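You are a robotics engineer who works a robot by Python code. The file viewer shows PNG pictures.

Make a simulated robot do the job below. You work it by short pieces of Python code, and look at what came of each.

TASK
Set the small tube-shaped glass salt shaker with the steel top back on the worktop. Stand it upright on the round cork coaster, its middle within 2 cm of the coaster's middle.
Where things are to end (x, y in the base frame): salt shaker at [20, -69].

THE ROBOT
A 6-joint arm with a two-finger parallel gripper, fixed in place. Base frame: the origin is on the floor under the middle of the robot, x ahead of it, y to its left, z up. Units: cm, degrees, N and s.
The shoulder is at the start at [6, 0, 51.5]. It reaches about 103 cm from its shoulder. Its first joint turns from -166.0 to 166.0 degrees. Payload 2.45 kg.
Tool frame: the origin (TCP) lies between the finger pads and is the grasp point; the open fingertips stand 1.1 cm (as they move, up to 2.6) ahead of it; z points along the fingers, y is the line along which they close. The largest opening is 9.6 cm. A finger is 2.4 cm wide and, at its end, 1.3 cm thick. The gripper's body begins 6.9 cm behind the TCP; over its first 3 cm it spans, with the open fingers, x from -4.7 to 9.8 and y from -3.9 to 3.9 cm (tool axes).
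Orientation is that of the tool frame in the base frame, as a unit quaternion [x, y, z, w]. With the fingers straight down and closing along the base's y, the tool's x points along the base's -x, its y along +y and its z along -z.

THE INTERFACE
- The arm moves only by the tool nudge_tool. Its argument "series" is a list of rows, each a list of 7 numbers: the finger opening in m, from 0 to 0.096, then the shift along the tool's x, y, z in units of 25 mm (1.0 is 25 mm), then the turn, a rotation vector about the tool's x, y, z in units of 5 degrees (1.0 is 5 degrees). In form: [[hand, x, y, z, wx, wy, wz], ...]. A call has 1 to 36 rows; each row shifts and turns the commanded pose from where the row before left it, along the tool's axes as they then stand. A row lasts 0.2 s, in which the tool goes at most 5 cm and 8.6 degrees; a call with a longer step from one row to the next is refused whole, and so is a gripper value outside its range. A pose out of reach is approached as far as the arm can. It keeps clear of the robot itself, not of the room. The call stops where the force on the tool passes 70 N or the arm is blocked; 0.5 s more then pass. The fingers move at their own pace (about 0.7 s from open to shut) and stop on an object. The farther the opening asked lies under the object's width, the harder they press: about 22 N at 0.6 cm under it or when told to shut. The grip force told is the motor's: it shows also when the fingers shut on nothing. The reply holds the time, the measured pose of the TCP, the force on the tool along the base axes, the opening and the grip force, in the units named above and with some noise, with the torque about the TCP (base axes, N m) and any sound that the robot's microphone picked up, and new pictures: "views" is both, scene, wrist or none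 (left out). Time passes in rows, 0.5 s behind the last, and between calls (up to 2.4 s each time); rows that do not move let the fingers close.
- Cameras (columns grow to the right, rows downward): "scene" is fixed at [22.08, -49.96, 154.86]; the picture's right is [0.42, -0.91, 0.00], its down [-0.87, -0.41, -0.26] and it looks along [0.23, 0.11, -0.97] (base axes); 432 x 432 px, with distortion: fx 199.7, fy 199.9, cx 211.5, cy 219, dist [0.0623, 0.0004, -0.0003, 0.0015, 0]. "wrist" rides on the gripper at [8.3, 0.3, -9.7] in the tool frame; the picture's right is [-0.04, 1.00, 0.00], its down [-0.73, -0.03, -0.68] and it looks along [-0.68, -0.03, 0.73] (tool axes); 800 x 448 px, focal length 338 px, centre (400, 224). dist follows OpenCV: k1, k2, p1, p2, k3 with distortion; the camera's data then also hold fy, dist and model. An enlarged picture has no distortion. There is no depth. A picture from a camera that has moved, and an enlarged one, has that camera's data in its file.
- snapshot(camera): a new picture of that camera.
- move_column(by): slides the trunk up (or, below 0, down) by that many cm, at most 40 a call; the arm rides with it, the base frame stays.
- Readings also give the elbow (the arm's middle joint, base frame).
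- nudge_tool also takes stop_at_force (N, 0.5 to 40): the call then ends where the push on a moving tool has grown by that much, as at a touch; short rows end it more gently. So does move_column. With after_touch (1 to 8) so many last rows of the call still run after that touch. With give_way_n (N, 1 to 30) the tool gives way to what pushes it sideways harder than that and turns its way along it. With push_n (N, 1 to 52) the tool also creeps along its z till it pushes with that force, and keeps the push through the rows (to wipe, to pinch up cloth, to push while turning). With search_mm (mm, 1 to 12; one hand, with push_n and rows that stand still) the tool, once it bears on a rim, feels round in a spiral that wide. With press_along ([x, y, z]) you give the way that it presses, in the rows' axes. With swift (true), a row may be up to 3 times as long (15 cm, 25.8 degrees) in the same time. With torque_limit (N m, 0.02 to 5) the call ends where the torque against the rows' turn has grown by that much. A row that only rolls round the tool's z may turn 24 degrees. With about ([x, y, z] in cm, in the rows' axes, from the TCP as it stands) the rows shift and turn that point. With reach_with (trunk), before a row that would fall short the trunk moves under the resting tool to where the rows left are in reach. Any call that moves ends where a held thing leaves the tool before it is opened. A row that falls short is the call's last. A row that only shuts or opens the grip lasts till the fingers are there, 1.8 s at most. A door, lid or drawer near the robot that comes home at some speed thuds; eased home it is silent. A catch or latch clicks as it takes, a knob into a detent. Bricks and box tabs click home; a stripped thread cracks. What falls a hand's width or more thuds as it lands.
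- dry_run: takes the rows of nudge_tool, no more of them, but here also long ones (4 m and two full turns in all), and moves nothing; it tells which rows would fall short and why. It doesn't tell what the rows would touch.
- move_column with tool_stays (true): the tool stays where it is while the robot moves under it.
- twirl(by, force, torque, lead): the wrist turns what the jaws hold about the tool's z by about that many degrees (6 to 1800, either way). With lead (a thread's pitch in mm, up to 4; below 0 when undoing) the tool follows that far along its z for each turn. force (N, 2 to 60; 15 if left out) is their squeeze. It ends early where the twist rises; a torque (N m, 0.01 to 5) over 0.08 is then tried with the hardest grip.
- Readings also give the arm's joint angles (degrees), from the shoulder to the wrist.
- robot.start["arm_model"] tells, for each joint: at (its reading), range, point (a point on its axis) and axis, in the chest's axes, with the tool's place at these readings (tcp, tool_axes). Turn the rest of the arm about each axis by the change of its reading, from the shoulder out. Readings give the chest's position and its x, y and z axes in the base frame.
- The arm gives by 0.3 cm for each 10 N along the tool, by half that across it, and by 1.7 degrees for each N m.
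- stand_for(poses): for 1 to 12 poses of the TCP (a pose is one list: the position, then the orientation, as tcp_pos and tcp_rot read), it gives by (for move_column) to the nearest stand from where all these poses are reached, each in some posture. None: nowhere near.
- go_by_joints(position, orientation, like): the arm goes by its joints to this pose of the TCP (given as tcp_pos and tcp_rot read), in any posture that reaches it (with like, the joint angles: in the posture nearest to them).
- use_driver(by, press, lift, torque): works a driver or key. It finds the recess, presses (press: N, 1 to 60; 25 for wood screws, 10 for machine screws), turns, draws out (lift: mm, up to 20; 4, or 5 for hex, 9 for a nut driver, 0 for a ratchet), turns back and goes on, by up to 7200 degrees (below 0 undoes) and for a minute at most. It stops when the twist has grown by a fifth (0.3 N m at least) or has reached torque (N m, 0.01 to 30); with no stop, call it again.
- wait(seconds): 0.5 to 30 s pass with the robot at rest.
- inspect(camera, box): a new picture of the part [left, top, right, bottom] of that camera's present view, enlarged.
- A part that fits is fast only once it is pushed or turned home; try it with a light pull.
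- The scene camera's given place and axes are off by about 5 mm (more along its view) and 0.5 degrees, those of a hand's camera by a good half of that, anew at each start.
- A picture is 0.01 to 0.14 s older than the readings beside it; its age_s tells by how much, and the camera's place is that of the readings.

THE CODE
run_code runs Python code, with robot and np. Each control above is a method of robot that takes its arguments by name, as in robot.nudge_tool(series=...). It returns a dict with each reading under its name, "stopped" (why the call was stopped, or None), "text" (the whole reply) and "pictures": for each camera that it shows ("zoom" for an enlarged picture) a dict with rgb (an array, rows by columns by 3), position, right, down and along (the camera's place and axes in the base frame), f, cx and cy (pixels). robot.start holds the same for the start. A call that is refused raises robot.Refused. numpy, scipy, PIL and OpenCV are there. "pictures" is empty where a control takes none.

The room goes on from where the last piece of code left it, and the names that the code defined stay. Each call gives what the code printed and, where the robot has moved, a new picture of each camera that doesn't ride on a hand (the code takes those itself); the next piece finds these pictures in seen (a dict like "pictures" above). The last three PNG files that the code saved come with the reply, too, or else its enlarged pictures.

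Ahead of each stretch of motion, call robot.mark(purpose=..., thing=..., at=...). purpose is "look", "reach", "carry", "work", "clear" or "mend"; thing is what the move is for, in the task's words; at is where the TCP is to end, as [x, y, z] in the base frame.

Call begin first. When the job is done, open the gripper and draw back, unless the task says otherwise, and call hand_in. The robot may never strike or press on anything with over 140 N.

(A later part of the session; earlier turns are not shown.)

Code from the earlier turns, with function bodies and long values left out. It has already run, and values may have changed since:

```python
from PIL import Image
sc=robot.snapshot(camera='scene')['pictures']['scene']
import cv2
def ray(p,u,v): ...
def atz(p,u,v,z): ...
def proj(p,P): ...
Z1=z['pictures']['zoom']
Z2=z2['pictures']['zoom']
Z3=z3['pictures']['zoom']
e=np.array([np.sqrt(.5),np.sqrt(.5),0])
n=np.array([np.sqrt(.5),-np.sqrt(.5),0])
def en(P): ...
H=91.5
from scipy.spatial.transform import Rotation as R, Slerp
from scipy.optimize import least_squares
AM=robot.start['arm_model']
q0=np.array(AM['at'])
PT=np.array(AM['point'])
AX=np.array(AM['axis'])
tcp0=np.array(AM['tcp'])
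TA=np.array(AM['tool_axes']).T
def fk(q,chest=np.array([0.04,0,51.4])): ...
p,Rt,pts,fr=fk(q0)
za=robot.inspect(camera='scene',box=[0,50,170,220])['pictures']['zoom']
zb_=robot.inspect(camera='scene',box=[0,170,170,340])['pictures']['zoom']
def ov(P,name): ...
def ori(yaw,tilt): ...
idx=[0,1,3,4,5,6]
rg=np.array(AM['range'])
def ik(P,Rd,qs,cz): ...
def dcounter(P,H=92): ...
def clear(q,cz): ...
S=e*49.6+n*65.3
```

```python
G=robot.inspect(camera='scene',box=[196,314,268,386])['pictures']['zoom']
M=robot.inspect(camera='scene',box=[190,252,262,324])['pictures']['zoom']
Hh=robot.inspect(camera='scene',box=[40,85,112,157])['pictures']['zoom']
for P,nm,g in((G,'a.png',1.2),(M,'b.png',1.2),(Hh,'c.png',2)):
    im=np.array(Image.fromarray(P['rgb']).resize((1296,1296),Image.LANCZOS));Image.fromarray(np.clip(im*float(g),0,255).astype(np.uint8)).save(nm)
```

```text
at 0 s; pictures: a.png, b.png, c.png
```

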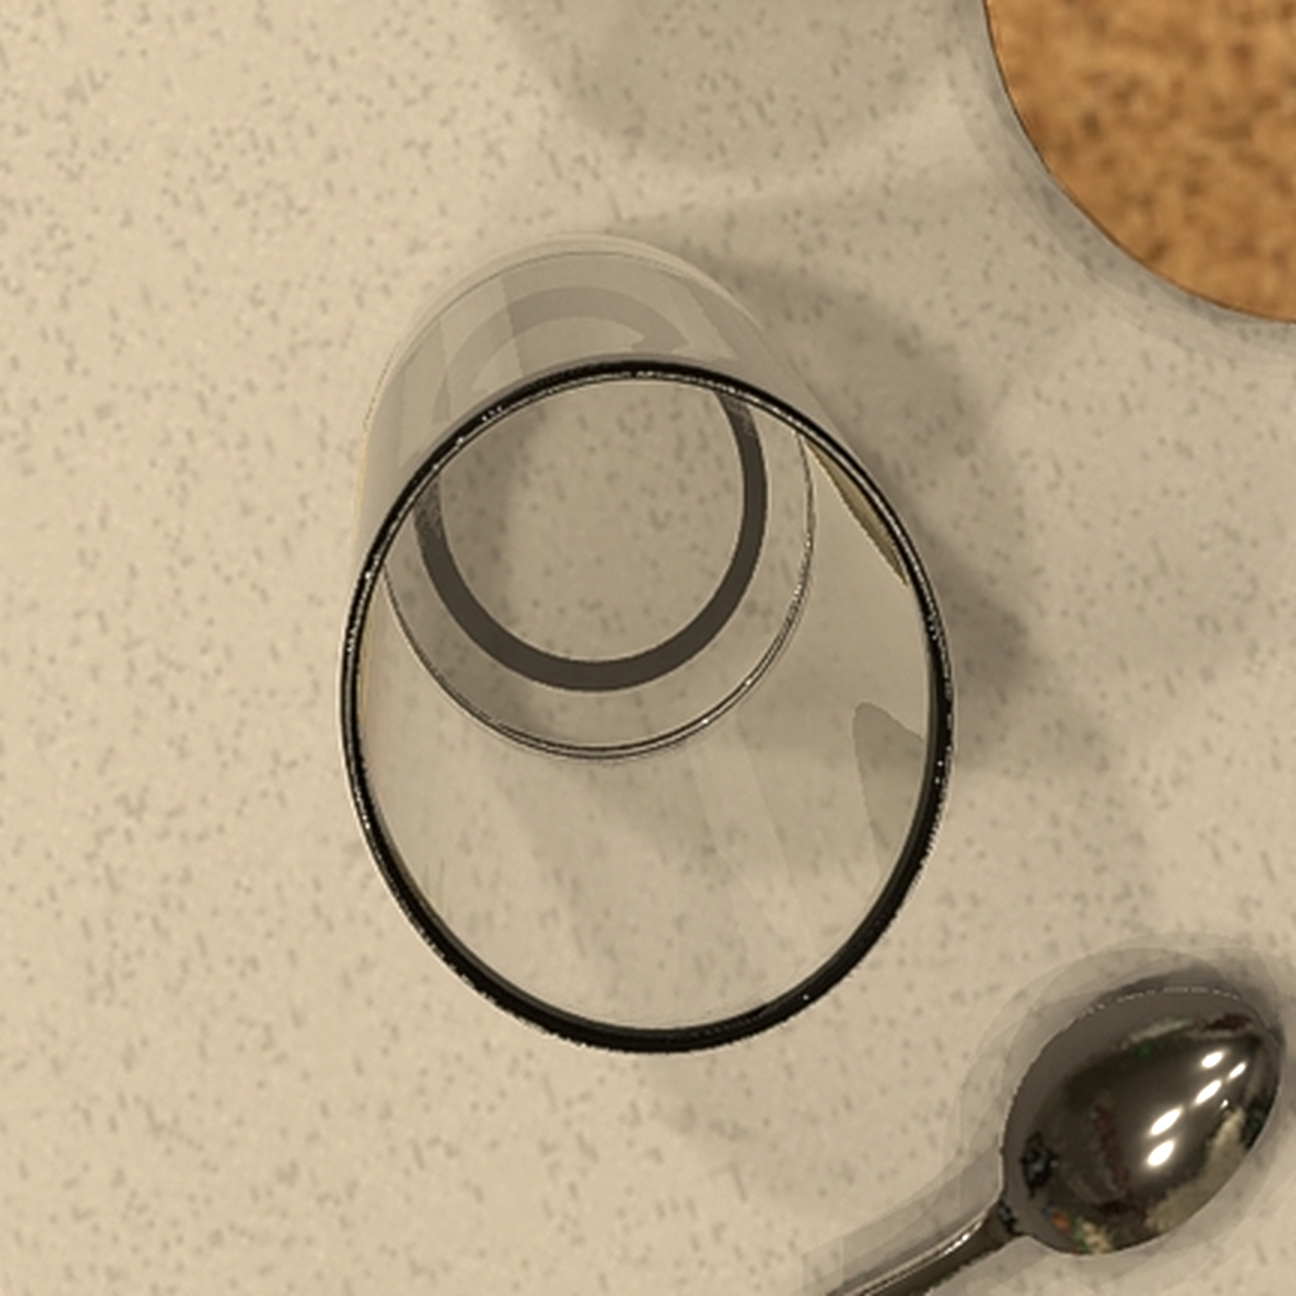

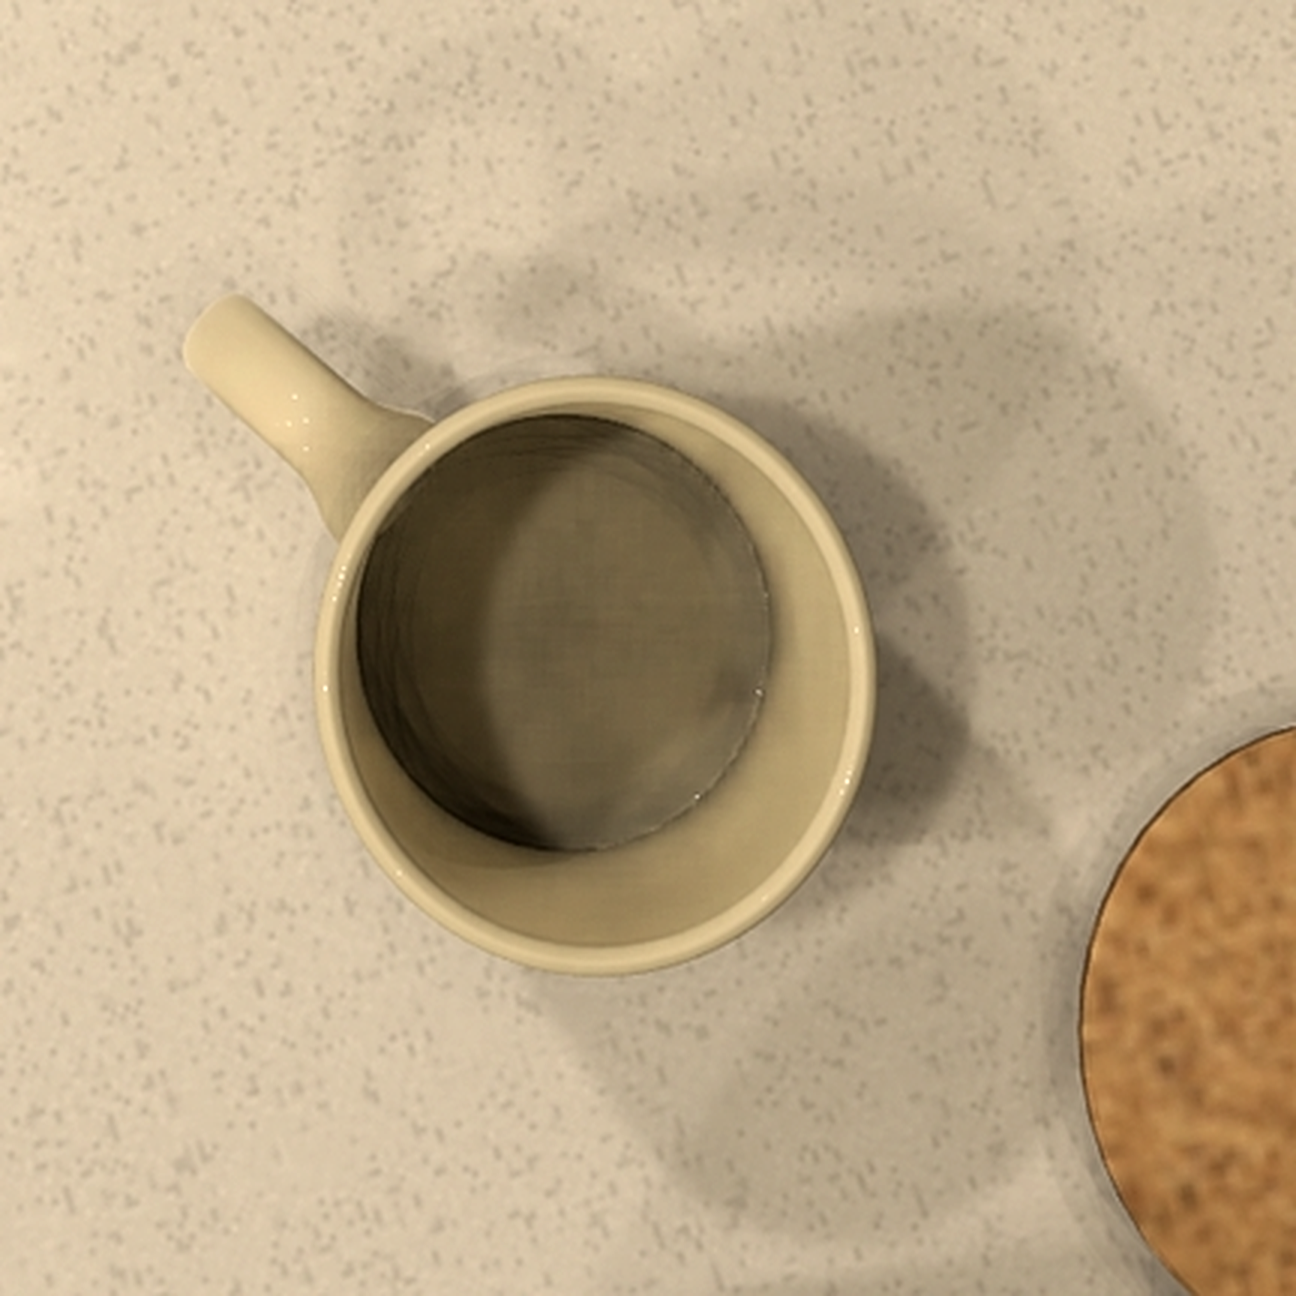

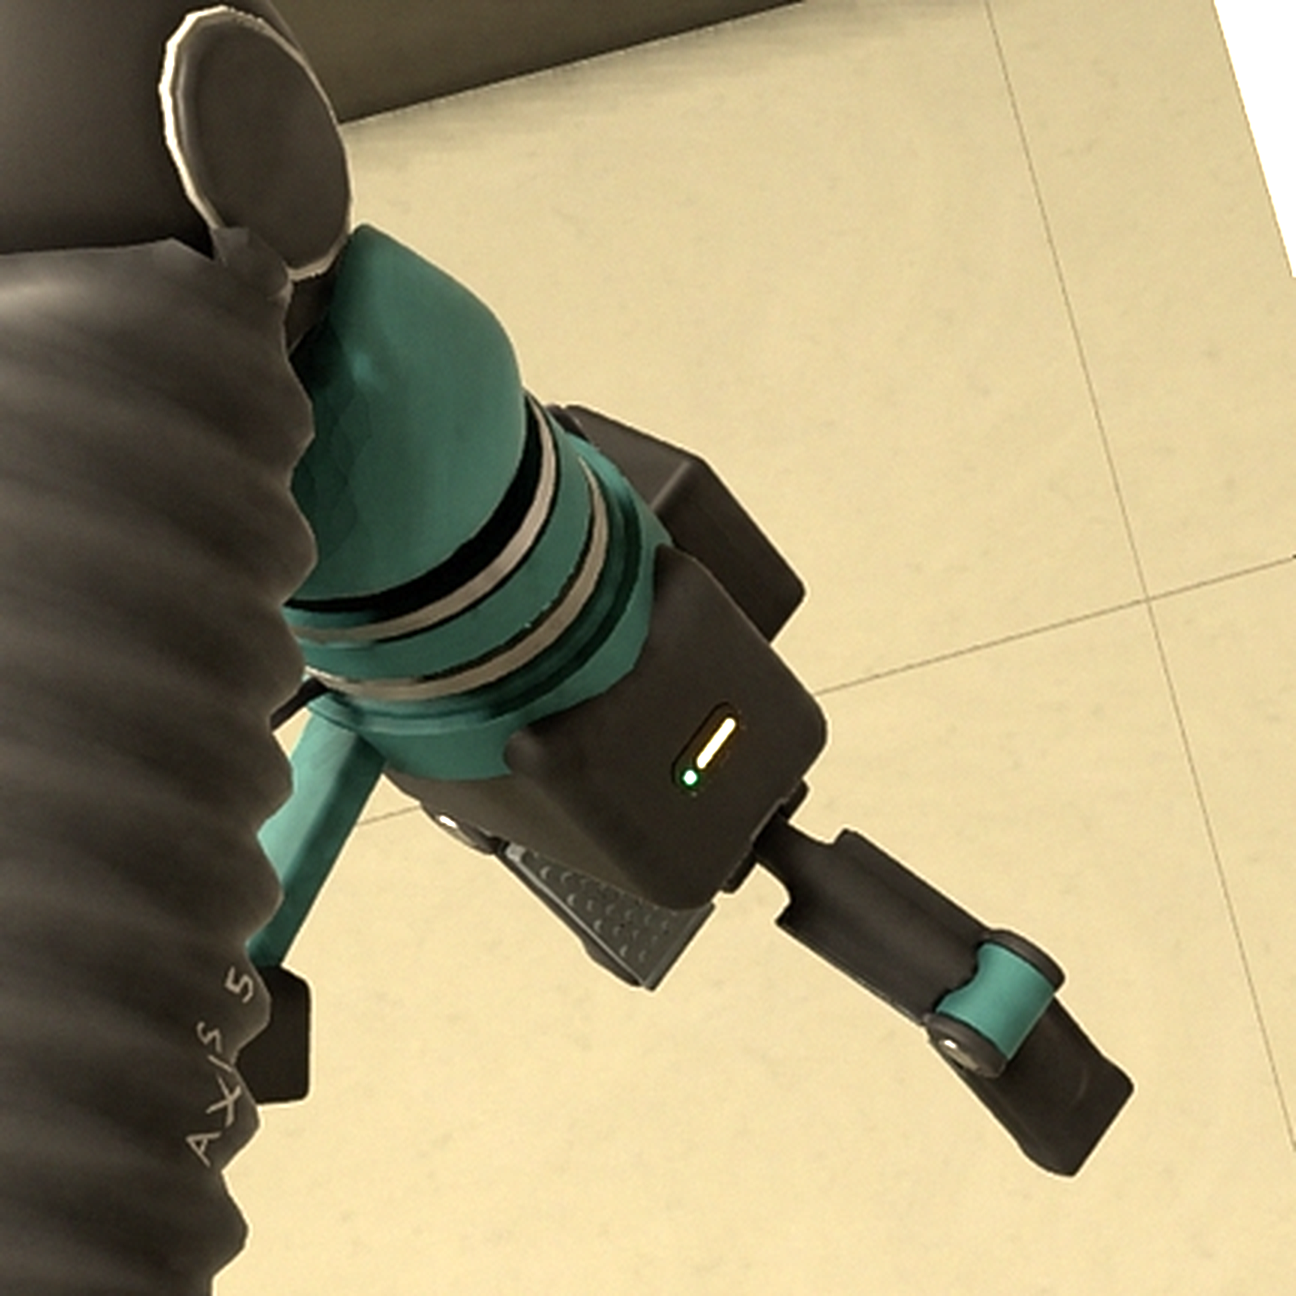

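```python
def circ(P,uv,h,s=3):
    X=np.array([atz(P,u/s,v/s,h) for u,v in uv]);X=np.c_[X@e,X@n]
    A=np.c_[2*X,np.ones(len(X))];c=np.linalg.lstsq(A,(X**2).sum(1),rcond=None)[0]
    return np.round([c[0],c[1],np.sqrt(c[2]+c[0]**2+c[1]**2)],2)
for h in (92,92.5,93): print('base',h,circ(G,[(580,287),(412,495),(595,692),(768,490)],h),circ(G,[(590,252),(600,760),(815,510),(386,590)],h))
for h in (100,101,102,103,104,106): print('rim',h,circ(G,[(630,360),(337,700),(660,1053),(955,710)],h))
for h in (98,100,102): print('mug',h,circ(M,[(585,376),(316,670),(610,975),(877,680)],h))
for h in (93,95): print('mugin',h,circ(M,[(560,415),(357,630),(570,850),(770,630)],h))
print('coaster',circ(Z3,[(194,162),(156,203),(197,246),(235,205)],92,1))
def oriU(yaw,tilt): return ori(yaw,tilt)@np.diag([-1,-1,1])
C=np.array([19.7,-69,0])
for tilt in (35,40,45):
  for yaw in (-100,-90,-80,-75,-70,-65):
    q,er=ik(C+[0,0,98.5],ori(yaw,tilt),[70,30,0,30,0,90,0],61.4);print(yaw,tilt,q.round(0),round(er,2),clear(q,61.4))
```

```text
base 92 [-37.81  49.42   2.76] [-38.01  49.39   3.44]
base 92.5 [-37.67  49.43   2.73] [-37.87  49.4    3.41]
base 93 [-37.52  49.44   2.71] [-37.72  49.42   3.38]
rim 100 [-38.1   49.4    4.06]
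rim 101 [-37.76  49.43   3.99]
rim 102 [-37.43  49.46   3.91]
rim 103 [-37.09  49.49   3.84]
rim 104 [-36.76  49.52   3.76]
rim 106 [-36.09  49.57   3.62]
mug 98 [-24.61  52.47   4.2 ]
mug 100 [-24.44  52.41   4.06]
mug 102 [-24.27  52.36   3.91]
mugin 93 [-24.29  52.32   3.36]
mugin 95 [-24.14  52.27   3.25]
coaster [-34.82  62.73   5.08]
-100 35 [ 74.  41.   0.  11. -14.  95.  20.] 0.16 [2.1 1.5 4.5 9.3 6. ]
-90 35 [76. 36.  0. 22. -8. 88. 12.] 0.0 [5.6 4.5 7.7 9.5 6.1]
-80 35 [79. 34.  0. 25. -1. 86.  1.] 0.0 [6.8 5.9 9.  9.5 6.1]
-75 35 [80. 34.  0. 25.  3. 86. -4.] 0.0 [7.  6.1 9.2 9.5 6.1]
-70 35 [81. 35.  0. 23.  6. 87. -9.] 0.0 [6.8 6.  9.  9.5 6.1]
-65 35 [ 82.  37.   0.  20.  10.  89. -14.] 0.0 [6.2 5.6 8.5 9.5 6.1]
-100 40 [ 74.  30.   0.  34. -17.  79.  24.] 0.0 [ 7.9  7.2 10.4  8.8  5. ]
-90 40 [76. 28.  0. 39. -9. 75. 13.] 0.0 [ 9.4  9.1 12.2  8.8  5. ]
-80 40 [78. 27.  0. 40. -1. 73.  1.] 0.0 [10.1 10.1 13.2  8.8  5. ]
-75 40 [80. 27.  0. 40.  3. 73. -5.] 0.0 [10.3 10.3 13.3  8.8  5. ]
-70 40 [ 81.  27.   0.  39.   7.  74. -10.] 0.0 [10.3 10.4 13.3  8.8  5. ]
-65 40 [ 82.  28.   0.  38.  11.  76. -16.] 0.0 [10.1 10.2 13.1  8.8  5. ]
-100 45 [ 73.  25.   0.  45. -20.  69.  27.] 0.0 [ 9.8 10.2 13.4  8.1  4. ]
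-90 45 [ 76.  23.   0.  48. -11.  65.  15.] 0.0 [10.9 12.  15.   8.1  4. ]
-80 45 [78. 22.  0. 50. -1. 63.  2.] 0.0 [11.5 13.  15.9  8.1  4. ]
-75 45 [80. 22.  0. 50.  4. 63. -5.] 0.0 [11.7 13.2 16.   8.1  4. ]
-70 45 [ 81.  23.   0.  49.   9.  64. -12.] 0.0 [11.7 13.2 16.   8.1  4. ]
-65 45 [ 83.  23.   0.  48.  14.  66. -18.] 0.0 [11.6 13.1 15.8  8.1  4. ]
at 0 s; pictures: none, as the robot has not moved
```

```python
def pose(r): return np.array(r['tcp_pos'],float),R.from_quat(r['tcp_rot']).as_matrix()
def rows_from(P0,R0,path):
    rows=[];p,Rm=P0,R0
    for (P,Rn,wd) in path:
        d=Rm.T@(P-p)/2.5;wv=np.degrees(R.from_matrix(Rm.T@Rn).as_rotvec())/5
        rows.append([float(wd)/100]+[float(x) for x in d]+[float(x) for x in wv]);p,Rm=P,Rn
    return rows
def ease(N,ramp=0.22):
    t=(np.arange(N)+.5)/N;v=np.minimum(1,np.minimum(t,1-t)/ramp);s=np.cumsum(v);return s/s[-1]
def bez(pts,s):
    pts=[np.array(x,float) for x in pts]
    while len(pts)>1: pts=[a*(1-s)+b*s for a,b in zip(pts[:-1],pts[1:])]
    return pts[0]
def avec(y): return np.array([np.cos(np.radians(y)),np.sin(np.radians(y)),0])
def check(path,qs,cz,every=2):
    for i,(P,Rn,wd) in enumerate(path):
        qs,er=ik(P,Rn,qs,cz)
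        if i%every==0 or i==len(path)-1: print(i,en(P),qs.round(0),round(er,2),clear(qs,cz))
    return qs
YAW,TILT=23,40
def path1(P0,R0):
    P1=S-7*avec(YAW)+[0,0,97];out=[]
    ax=np.cross([0,0,-1],avec(YAW))
    for s in ease(26,0.18):
        Rn=R.from_rotvec(ax*np.radians(TILT*s)).as_matrix()@R.from_euler('z',(YAW-180)*s,degrees=True).as_matrix()@ori(0,0)
        out.append((bez([P0,P0+[3,-3,6],P1-6*avec(YAW)+[0,2,4],P1],s),Rn,9.6+(6.0-9.6)*min(1,s*1.5)))
    return out
pa=path1(np.array([46.66,13.81,94.7]),ori(0,0))
print(np.abs(pa[-1][1]-oriU(YAW,TILT)).max())
rw=np.array(rows_from(np.array([46.66,13.81,94.7]),ori(0,0),pa));print(np.linalg.norm(rw[:,1:4],axis=1).max()*2.5,np.linalg.norm(rw[:,4:],axis=1).max()*5)
qq=check(pa,q0,61.4)
def quat(Rm): return R.from_matrix(Rm).as_quat().tolist()
print(robot.stand_for(poses=[list(S-1*avec(YAW)+[0,0,81])+quat(oriU(YAW,TILT)),list(pa[-1][0])+quat(pa[-1][1]),list(C+[0,0,98.5])+quat(oriU(-68,TILT))]))
for uv in [(1000/3,10/3),(1290/3,390/3)]:
    o,d=ray(sc,*uv)
    print([en(o+d*(N-o@n)/(d@n)) for N in (62,66,70)])
```

```text
1.1102230246251565e-16
2.497803696663079 7.591113966572923
0 [42.8 23.3 94.8] [-19.   4.   0.  70.   0. 106.  19.] 0.0 [24.1 26.7 26.5 12.5 20.8]
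2 [42.7 24.  95.5] [-18.   4.   0.  69.   0. 105.  25.] 0.0 [24.4 26.7 26.5 12.7 21.4]
4 [42.6 26.  96.7] [-15.   4.   0.  67.   1. 104.  35.] 0.0 [24.4 26.3 26.4 12.9 21.8]
6 [42.3 29.4 97.8] [-11.   5.   0.  64.   2. 102.  46.] 0.0 [23.7 25.5 25.9 12.9 21. ]
8 [42.  33.5 98.7] [ -6.   7.   0.  61.   4. 100.  56.] 0.0 [22.4 24.1 25.  12.9 19.1]
10 [41.7 38.2 99.3] [-0. 10.  0. 57.  6. 98. 66.] 0.0 [20.6 22.  23.6 12.9 16.7]
12 [41.4 43.2 99.6] [ 5. 14.  0. 52.  9. 97. 76.] 0.0 [18.4 19.2 21.4 12.5 14.7]
14 [41.2 48.1 99.7] [10. 18.  0. 46. 13. 95. 87.] 0.0 [15.8 15.8 18.5 11.7 14.2]
16 [41.2 52.8 99.4] [13. 23.  0. 40. 16. 94. 99.] 0.0 [12.8 12.1 15.1 10.8 15.2]
18 [41.4 56.8 99. ] [ 16.  28.   0.  34.  19.  93. 112.] 0.0 [ 9.6  8.4 11.6 10.1 16.1]
20 [41.9 60.1 98.3] [ 18.  32.   0.  29.  22.  91. 125.] 0.0 [ 7.   5.6  9.   9.7 17.1]
22 [42.6 62.  97.5] [ 19.  33.   0.  30.  24.  87. 136.] 0.0 [ 6.   4.9  8.3  9.4 17.8]
24 [43.  62.6 97.1] [ 19.  33.   0.  33.  26.  84. 141.] 0.0 [ 6.   5.1  8.5  9.2 17.8]
25 [43.1 62.7 97. ] [ 19.  32.   0.  33.  26.  83. 142.] 0.0 [ 6.   5.2  8.6  9.1 17.8]
{'stopped': None, 'text': 'by: None', 'by': None, 'pictures': {}}
[array([ -8.5,  62. , 146.5]), array([ -4.4,  66. , 143.5]), array([ -0.4,  70. , 140.5])]
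[array([-17.1,  62. , 146.8]), array([-16.2,  66. , 143.9]), array([-15.3,  70. , 140.9])]
at 0 s; pictures: scene
```

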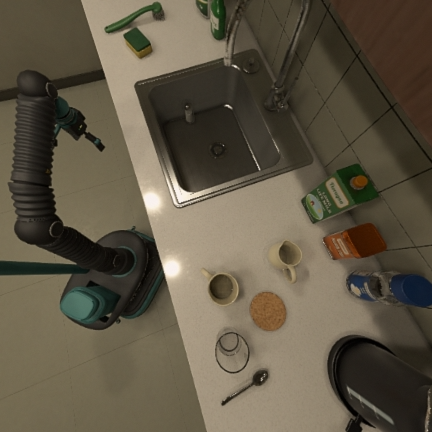

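```python
def sf(P,Rm): return robot.stand_for(poses=[[float(x) for x in P]+quat(Rm)])['text']
print('grasp',sf(S-1*avec(YAW)+[0,0,81],oriU(YAW,TILT)))
print('pre',sf(pa[-1][0],pa[-1][1]))
for y in (-90,-75,-68,-60): print('place',y,sf(C+[0,0,98.5],oriU(y,TILT)),sf(C+[0,0,98.5],ori(y,TILT)),sf(C+[0,0,98.5],oriU(y,45)))
P0,R0=pose(robot.start)
print(robot.dry_run(series=rows_from(P0,R0,[(P-[0,0,10],Rn,wd) for P,Rn,wd in pa]))['text'])
print(robot.dry_run(series=rows_from(P0,R0,[(P-[0,0,10],Rn,wd) for P,Rn,wd in pa]+[(S-1*avec(YAW)+[0,0,71],oriU(YAW,TILT),6)]))['text'])
```

```text
grasp by: None
pre by: None
place -90 by: None by: None by: None
place -75 by: None by: None by: None
place -68 by: None by: None by: None
place -60 by: None by: None by: None
every row is in reach
every row is in reach
at 0 s; pictures: scene
```

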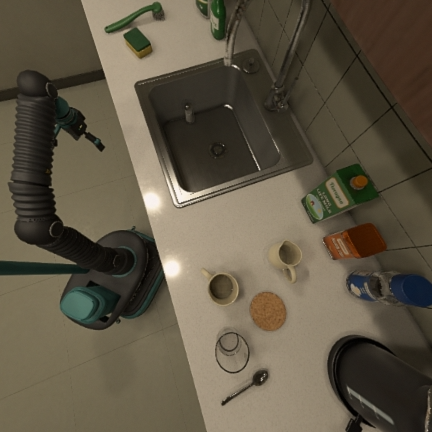

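```python
robot.mark(purpose='reach',thing='salt shaker',at=[float(x) for x in pa[-1][0].round(1)])
r=robot.move_column(by=10);print(r['text'])
P0,R0=pose(r)
pa=path1(P0,R0)
rw=rows_from(P0,R0,pa)
d=robot.dry_run(series=rw)['text'];print(d)
if d.startswith('every row') and P0[2]>94:
    r=robot.nudge_tool(series=rw,views='both');print(r['text'])
    W1=r['pictures']['wrist'];Image.fromarray(W1['rgb']).resize((1600,896),Image.LANCZOS).save('a.png')
    print(pa[-1][0],quat(pa[-1][1]))
```

```text
t: 1.8
tcp_pos: [46.78, 13.76, 94.72]
tcp_rot: [0.0, 1.0, -0.001, 0.0]
ft_force: [0.5, -0.2, 0.4]
torque: [-0.02, -0.02, 0.0]
width: 9.6
grasp_force: 0.1
joint angles: [-18.6, 4.3, 0.0, 69.9, 0.0, 105.8, 18.6]
elbow: [12.59, 2.12, 102.48]
trunk travel left (down, up): [-15.0, 0.0]
chest position: [-0.11, 0.05, 61.37]
chest axes: [[1.0, 0.0, 0.0], [0.0, 1.0, -0.0001], [0.0, 0.0001, 1.0]]
every row is in reach
t: 7.2
tcp_pos: [74.57, -13.9, 97.03]
tcp_rot: [0.921, 0.186, 0.334, -0.068]
ft_force: [0.4, -0.7, -0.6]
torque: [-0.02, -0.01, 0.02]
width: 6.0
grasp_force: 0.0
joint angles: [19.3, 32.1, 0.0, 33.4, 25.7, 83.4, 142.1]
elbow: [30.24, -8.12, 94.32]
joints allow a turn about the tool's z of: [30.0, -310.0]
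trunk travel left (down, up): [-15.0, 0.0]
chest position: [-0.11, 0.04, 61.37]
chest axes: [[1.0, 0.0, 0.0], [0.0, 1.0, 0.0], [0.0, 0.0, 1.0]]
[ 74.80303518 -13.83669436  97.        ] [0.9208280138580046, 0.18734457679316913, 0.33515398792277973, -0.0681878495039123]
at 7 s; pictures: scene, a.png
```

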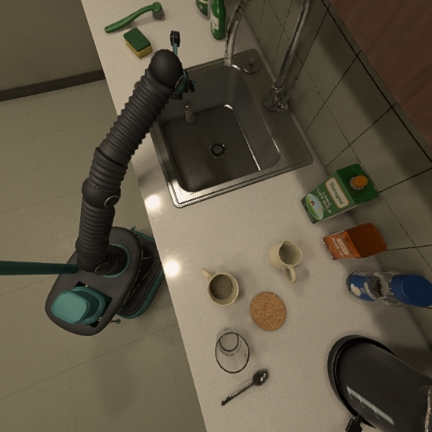

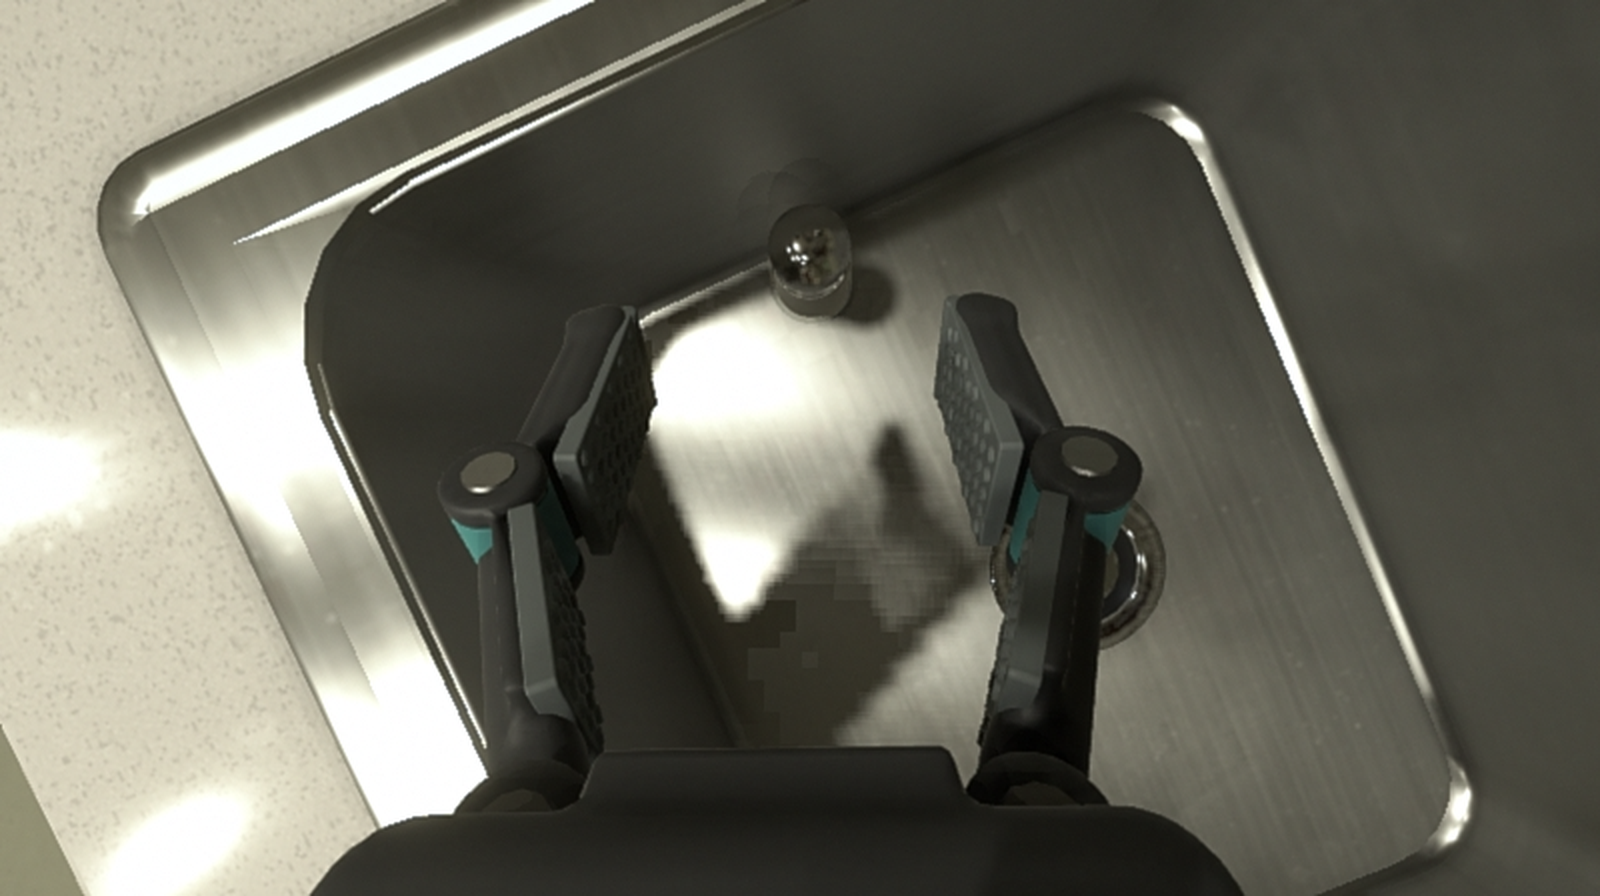

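```python
def sv(P,nm,g=1.5,sz=None):
    im=Image.fromarray(P['rgb']);h,w_=P['rgb'].shape[:2];k=3 if w_<500 else 2
    im=np.array(im.resize((w_*k,h*k),Image.LANCZOS)).astype(float)
    Image.fromarray(np.clip(255*(im/255)**(1/g),0,255).astype(np.uint8)).save(nm);print(nm,h,w_,k)
WZ=robot.inspect(camera='wrist',box=[338,92,472,167])['pictures']['zoom'];sv(WZ,'a.png')
SZ=robot.inspect(camera='scene',box=[145,25,225,135])['pictures']['zoom'];sv(SZ,'b.png')
print({a:b for a,b in WZ.items() if a!='rgb'})
```

```text
a.png 448 800 2
b.png 432 432 3
{'position': array([ 74.73, -14.14, 109.76]), 'right': array([ 0.3582, -0.9332, -0.0281]), 'down': array([-0.9319, -0.3592,  0.0502]), 'along': array([-0.057 ,  0.0082, -0.9983]), 'f': 2016.7, 'cx': 370.1, 'cy': 788.2, 'age_s': 0.039}
at 7 s; pictures: a.png, b.png
```

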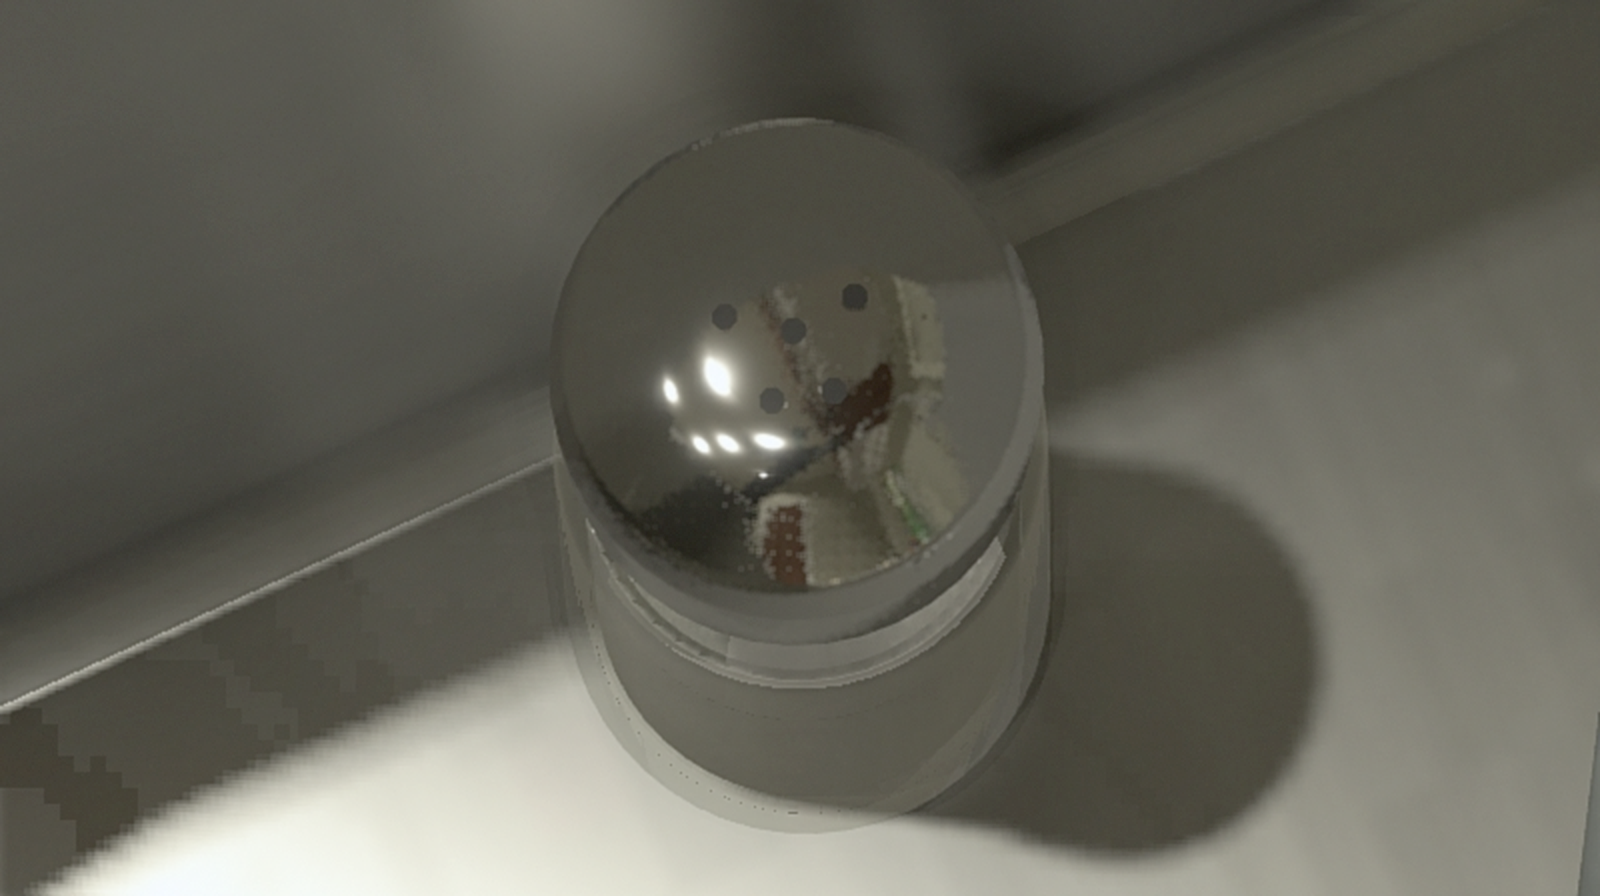

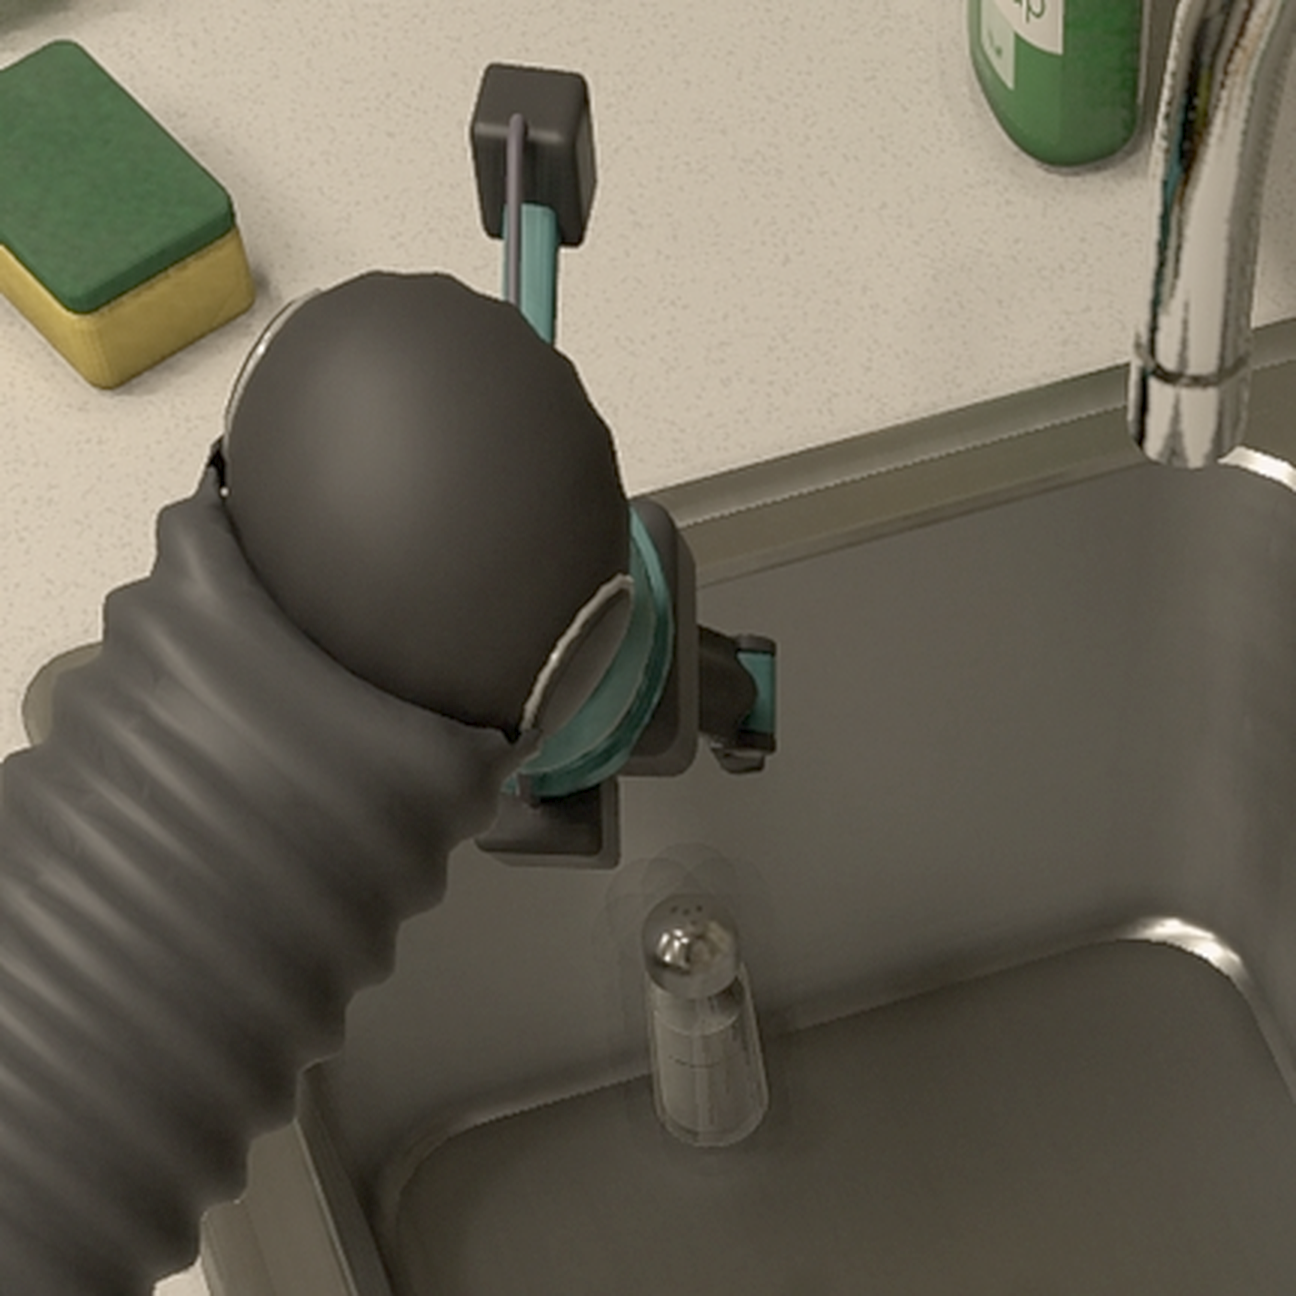

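```python
def tri(rs):
    A=np.zeros((3,3));b=np.zeros(3)
    for o,d in rs:
        Mx=np.eye(3)-np.outer(d,d);A+=Mx;b+=Mx@o
    X=np.linalg.solve(A,b);return X,[round(float(np.linalg.norm(np.cross(X-o,d))),2) for o,d in rs]
T,er=tri([ray(WZ,793/2,330/2),ray(Z1,651/3,481/3)]);print('top',T.round(2),en(T),er)
B,er=tri([ray(WZ,806/2,582/2),ray(Z1,686/3,750/3)]);print('base',B.round(2),en(B),er)
print('dia cap',490/2/WZ['f']*(109.76-T[2]+1.3),'base',500/2/WZ['f']*(109.76-B[2]))
for h in (89,90,91,92):
    print(h,'outer left W',en(atz(W1,300/2,72/2,h)),'S',en(atz(Z2,400/3,232/3,h)),'| inner left W',en(atz(W1,560/2,115/2,h)),'S',en(atz(Z2,400/3,290/3,h)))
    print('   outer front W',en(atz(W1,240/2,555/2,h)),'S',en(atz(Z2,200/3,650/3,h)),'| edge W',en(atz(W1,42/2,810/2,h)),'S',en(atz(Z2,100/3,880/3,h)))
for h in (73,74,75,76):
    print(h,'floor left W',en(atz(WZ,300/2,572/2,h)),'S',en(atz(Z1,500/3,738/3,h)),'drain',en(atz(W1,1078/2,570/2,h)),en(atz(Z2,608/3,717/3,h)))
print('cam lens in scene zoom',proj(SZ,WZ['position'])*3)
```

```text
top [ 80.76 -11.43  83.89] [49.  65.2 83.9] [0.03, 0.03]
base [ 80.87 -11.33  74.97] [49.2 65.2 75. ] [0.01, 0.01]
dia cap 3.301255426547895 base 4.312506744640294
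89 outer left W [58.8 52.6 89. ] S [60.8 68.  89. ] | inner left W [54.3 59.3 89. ] S [56.1 66.5 89. ]
   outer front W [46.2 44.2 89. ] S [33.8 46.5 89. ] | edge W [41.4 34.4 89. ] S [21. 37. 89.]
90 outer left W [58.1 53.1 90. ] S [59.6 67.7 90. ] | inner left W [53.8 59.5 90. ] S [54.9 66.2 90. ]
   outer front W [46.1 45.1 90. ] S [33.  46.6 90. ] | edge W [41.4 35.8 90. ] S [20.4 37.2 90. ]
91 outer left W [57.3 53.6 91. ] S [58.3 67.5 91. ] | inner left W [53.2 59.7 91. ] S [53.8 66.  91. ]
   outer front W [45.9 46.  91. ] S [32.2 46.7 91. ] | edge W [41.5 37.1 91. ] S [19.7 37.4 91. ]
92 outer left W [56.5 54.1 92. ] S [57.1 67.2 92. ] | inner left W [52.7 59.8 92. ] S [52.6 65.8 92. ]
   outer front W [45.7 46.9 92. ] S [31.4 46.7 92. ] | edge W [41.6 38.5 92. ] S [19.1 37.6 92. ]
73 floor left W [51.5 61.2 73. ] S [52.9 61.  73. ] drain [29.4 72.3 73. ] [30.9 72.4 73. ]
74 floor left W [51.3 61.2 74. ] S [52.1 60.8 74. ] drain [29.7 72.  74. ] [30.3 72.1 74. ]
75 floor left W [51.  61.3 75. ] S [51.2 60.7 75. ] drain [30.1 71.8 75. ] [29.7 71.9 75. ]
76 floor left W [50.8 61.3 76. ] S [50.3 60.6 76. ] drain [30.5 71.5 76. ] [29.1 71.6 76. ]
cam lens in scene zoom [549.45849463 255.89962318]
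at 7 s; pictures: none, as the robot has not moved
```

```python
S=np.array([80.78,-11.42,0]);YAW=27;RG=oriU(YAW,TILT)
PG=S-1.0*avec(YAW)+[0,0,81.5]
Ppre=PG-4.0*RG[:,2]
P0,R0=pose(r)
sl=Slerp([0,1],R.from_matrix([R0,RG]))
pa=[(bez([P0,Ppre-3*RG[:,2]+[0,0,1],Ppre],s),sl(s).as_matrix(),5.5) for s in ease(10,0.3)]
qq=check(pa+[(PG,RG,5.5)],r['joint angles'],61.37,3)
rw=rows_from(P0,R0,pa)
d=robot.dry_run(series=rw)['text'];print(d)
if d.startswith('every row'):
    robot.mark(purpose='reach',thing='salt shaker',at=[float(x) for x in PG.round(1)])
    r=robot.nudge_tool(series=rw,views='both');print(r['text']);print(Ppre)
    W2=r['pictures']['wrist'];sv(W2,'a.png',1.3)
    WZ2=robot.inspect(camera='wrist',box=[280,90,520,224])['pictures']['zoom'];sv(WZ2,'b.png')
```

```text
0 [42.9 62.6 96.6] [ 19.  31.   0.  35.  26.  82. 141.] 0.0 [ 6.4  5.7  9.1  8.8 17.4]
3 [43.7 63.2 91.2] [ 19.  28.   0.  49.  28.  73. 135.] 0.0 [ 6.3  7.8 11.1  6.4 12.1]
6 [44.9 63.8 86.2] [ 19.  28.   0.  57.  29.  67. 130.] 0.0 [ 4.6  7.7 11.1  5.9  7.2]
9 [45.6 64.1 84.6] [ 18.  29.   0.  58.  30.  66. 129.] 0.0 [ 3.8  7.3 10.6  6.   5.3]
10 [48.1 64.9 81.5] [ 17.  32.   0.  58.  30.  62. 129.] 0.0 [2.  5.9 9.2 4.7 1.6]
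every row is in reach
t: 9.5
tcp_pos: [77.76, -13.0, 84.45]
tcp_rot: [0.914, 0.221, 0.332, -0.081]
ft_force: [0.6, 0.1, 0.6]
torque: [0.01, 0.03, -0.01]
width: 5.48
grasp_force: 0.0
joint angles: [18.2, 29.6, 0.0, 57.7, 30.3, 65.6, 128.6]
elbow: [28.75, -7.5, 95.57]
joints allow a turn about the tool's z of: [40.0, -300.0]
trunk travel left (down, up): [-15.0, 0.0]
chest position: [-0.1, 0.04, 61.37]
chest axes: [[1.0, 0.0, -0.0001], [0.0, 1.0, 0.0], [0.0001, 0.0, 1.0]]
[ 77.59808166 -13.04126837  84.56417777]
a.png 448 800 2
b.png 448 800 2
at 10 s; pictures: scene, a.png, b.png
```

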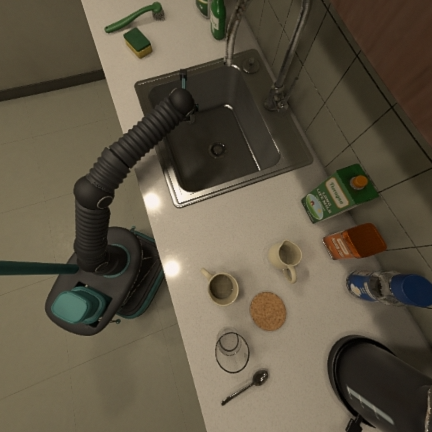

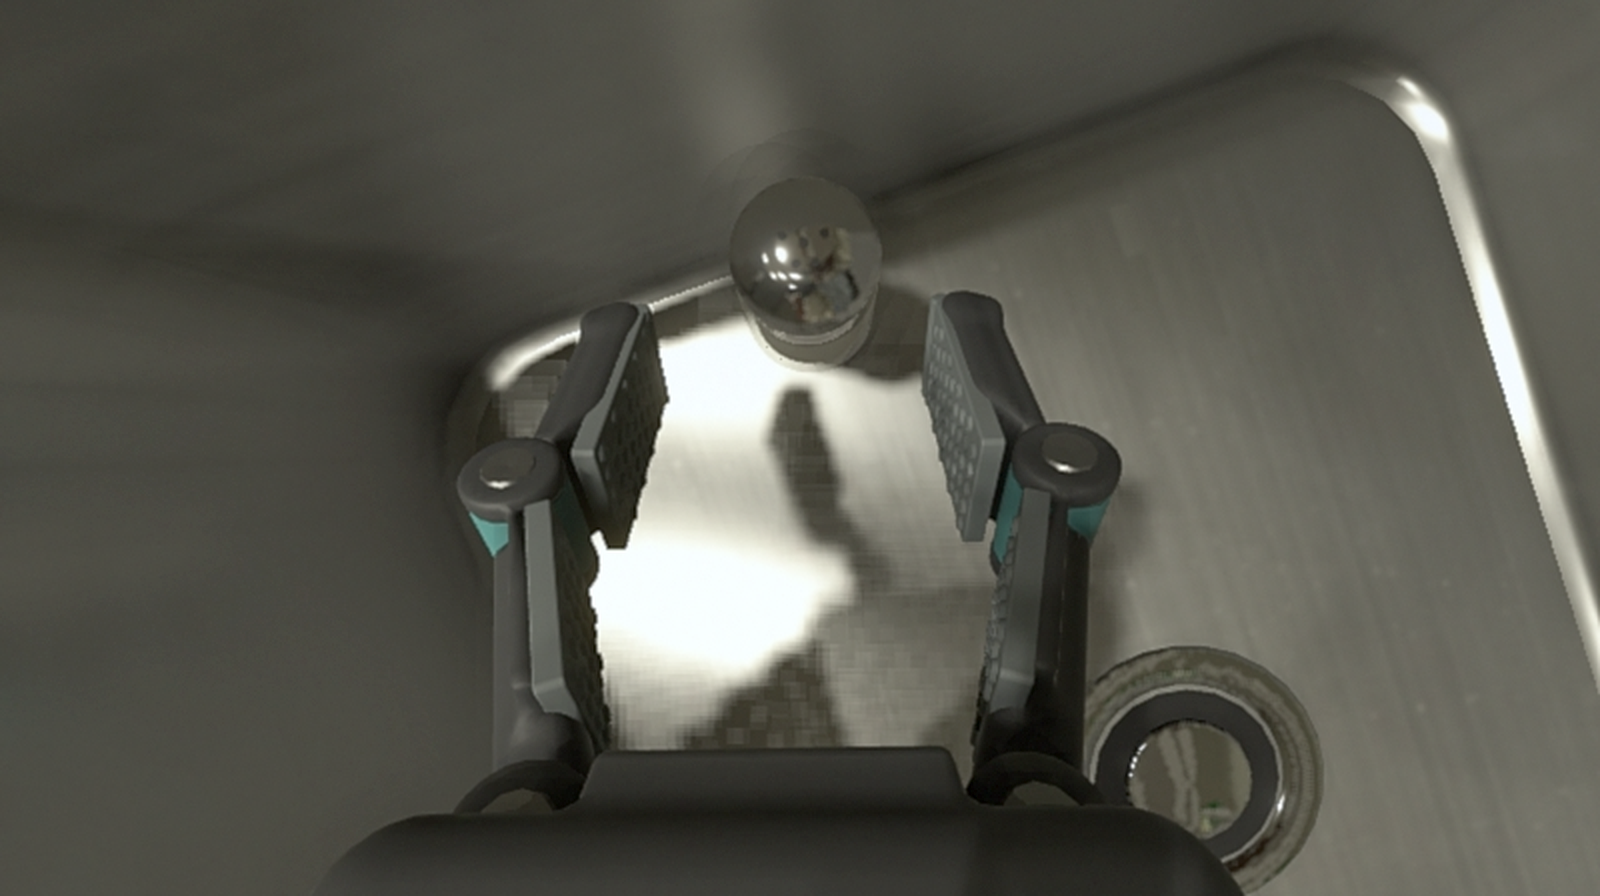

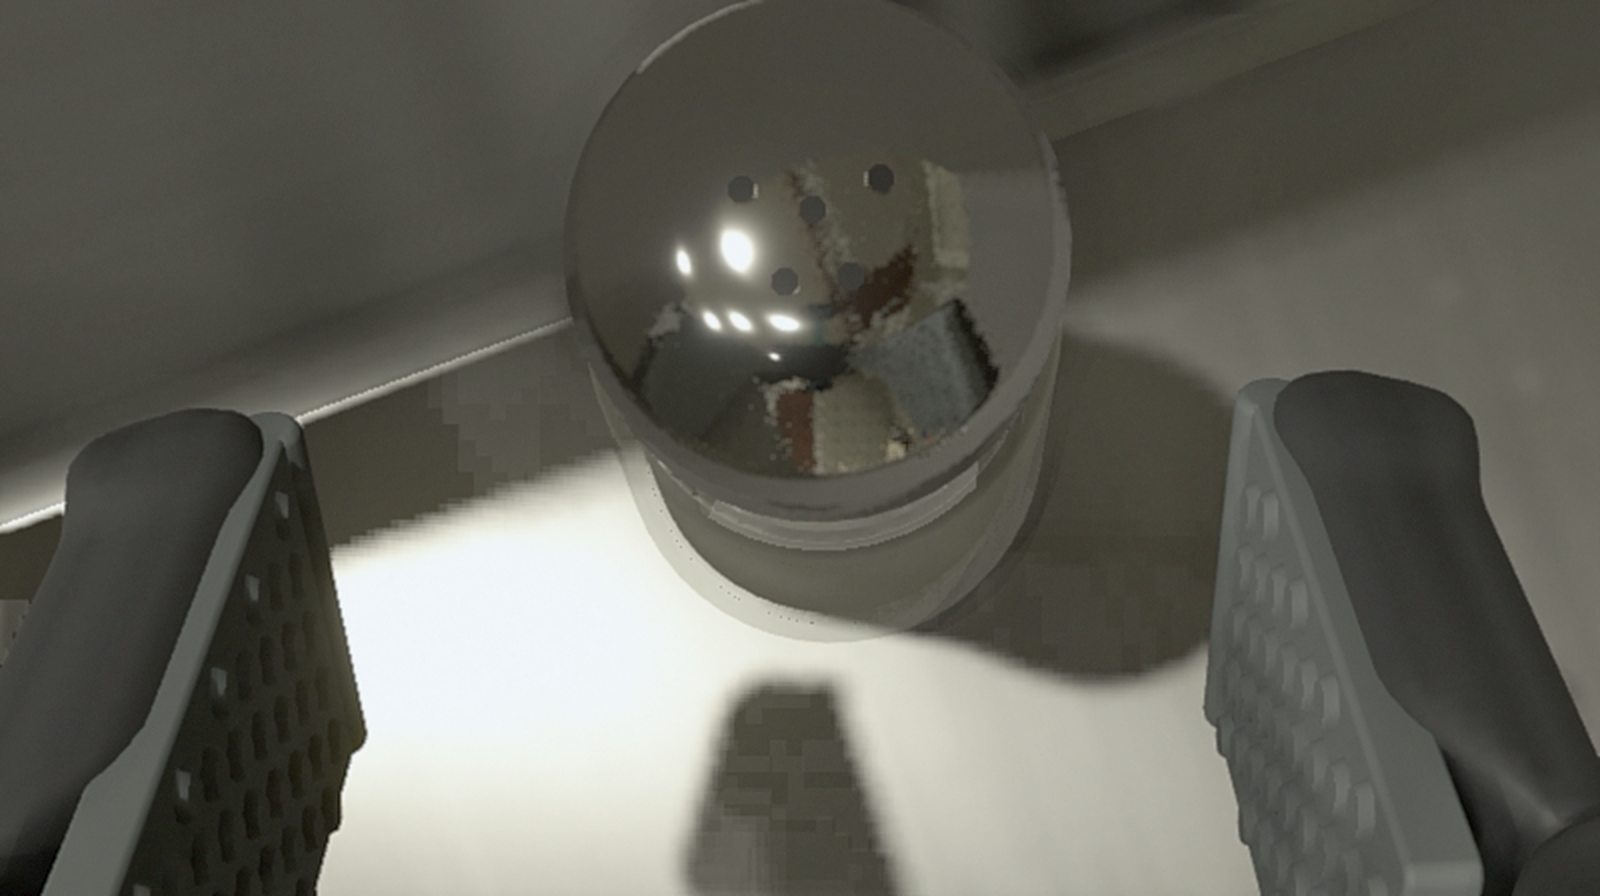

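```python
T2,er=tri([ray(WZ2,812/2,209/2),ray(WZ,793/2,330/2),ray(Z1,651/3,481/3)]);print(T2,er)
P0,R0=pose(r)
X=atz(WZ2,812/2,209/2,83.9);print(X,'tool',R0.T@(X-P0))
print('cap dia',505/2/WZ2['f']*(WZ2['position'][2]-82.6), 'range from scale',(505/WZ2['f'])/(490/WZ['f']))
for uv in [(300,425),(1240,390),(362,740),(1208,712)]:
    o,d=ray(WZ2,uv[0]/2,uv[1]/2);o=R0.T@(o-P0);d=R0.T@d;x=1.2 if uv[1]<500 else -1.2
    print((o+d*(x-o[0])/d[0]).round(2))
print('floor edge',en(atz(WZ2,450/2,365/2,74.95)))
F=robot.inspect(camera='scene',box=[80,80,200,200])['pictures']['zoom'];sv(F,'a.png')
```

```text
[ 80.76419481 -11.45503228  83.89264533] [0.05, 0.05, 0.0]
[ 80.78287542 -11.49938269  83.9       ] tool [2.23405253 0.04858973 2.58819947]
cap dia 3.2448268206039073 range from scale 1.8458576503425526
[ 1.2  -3.06  2.15]
[1.2  2.54 2.16]
[-1.2  -3.1   2.14]
[-1.2   2.54  2.15]
floor edge [51. 62. 75.]
a.png 432 432 3
at 10 s; pictures: a.png
```

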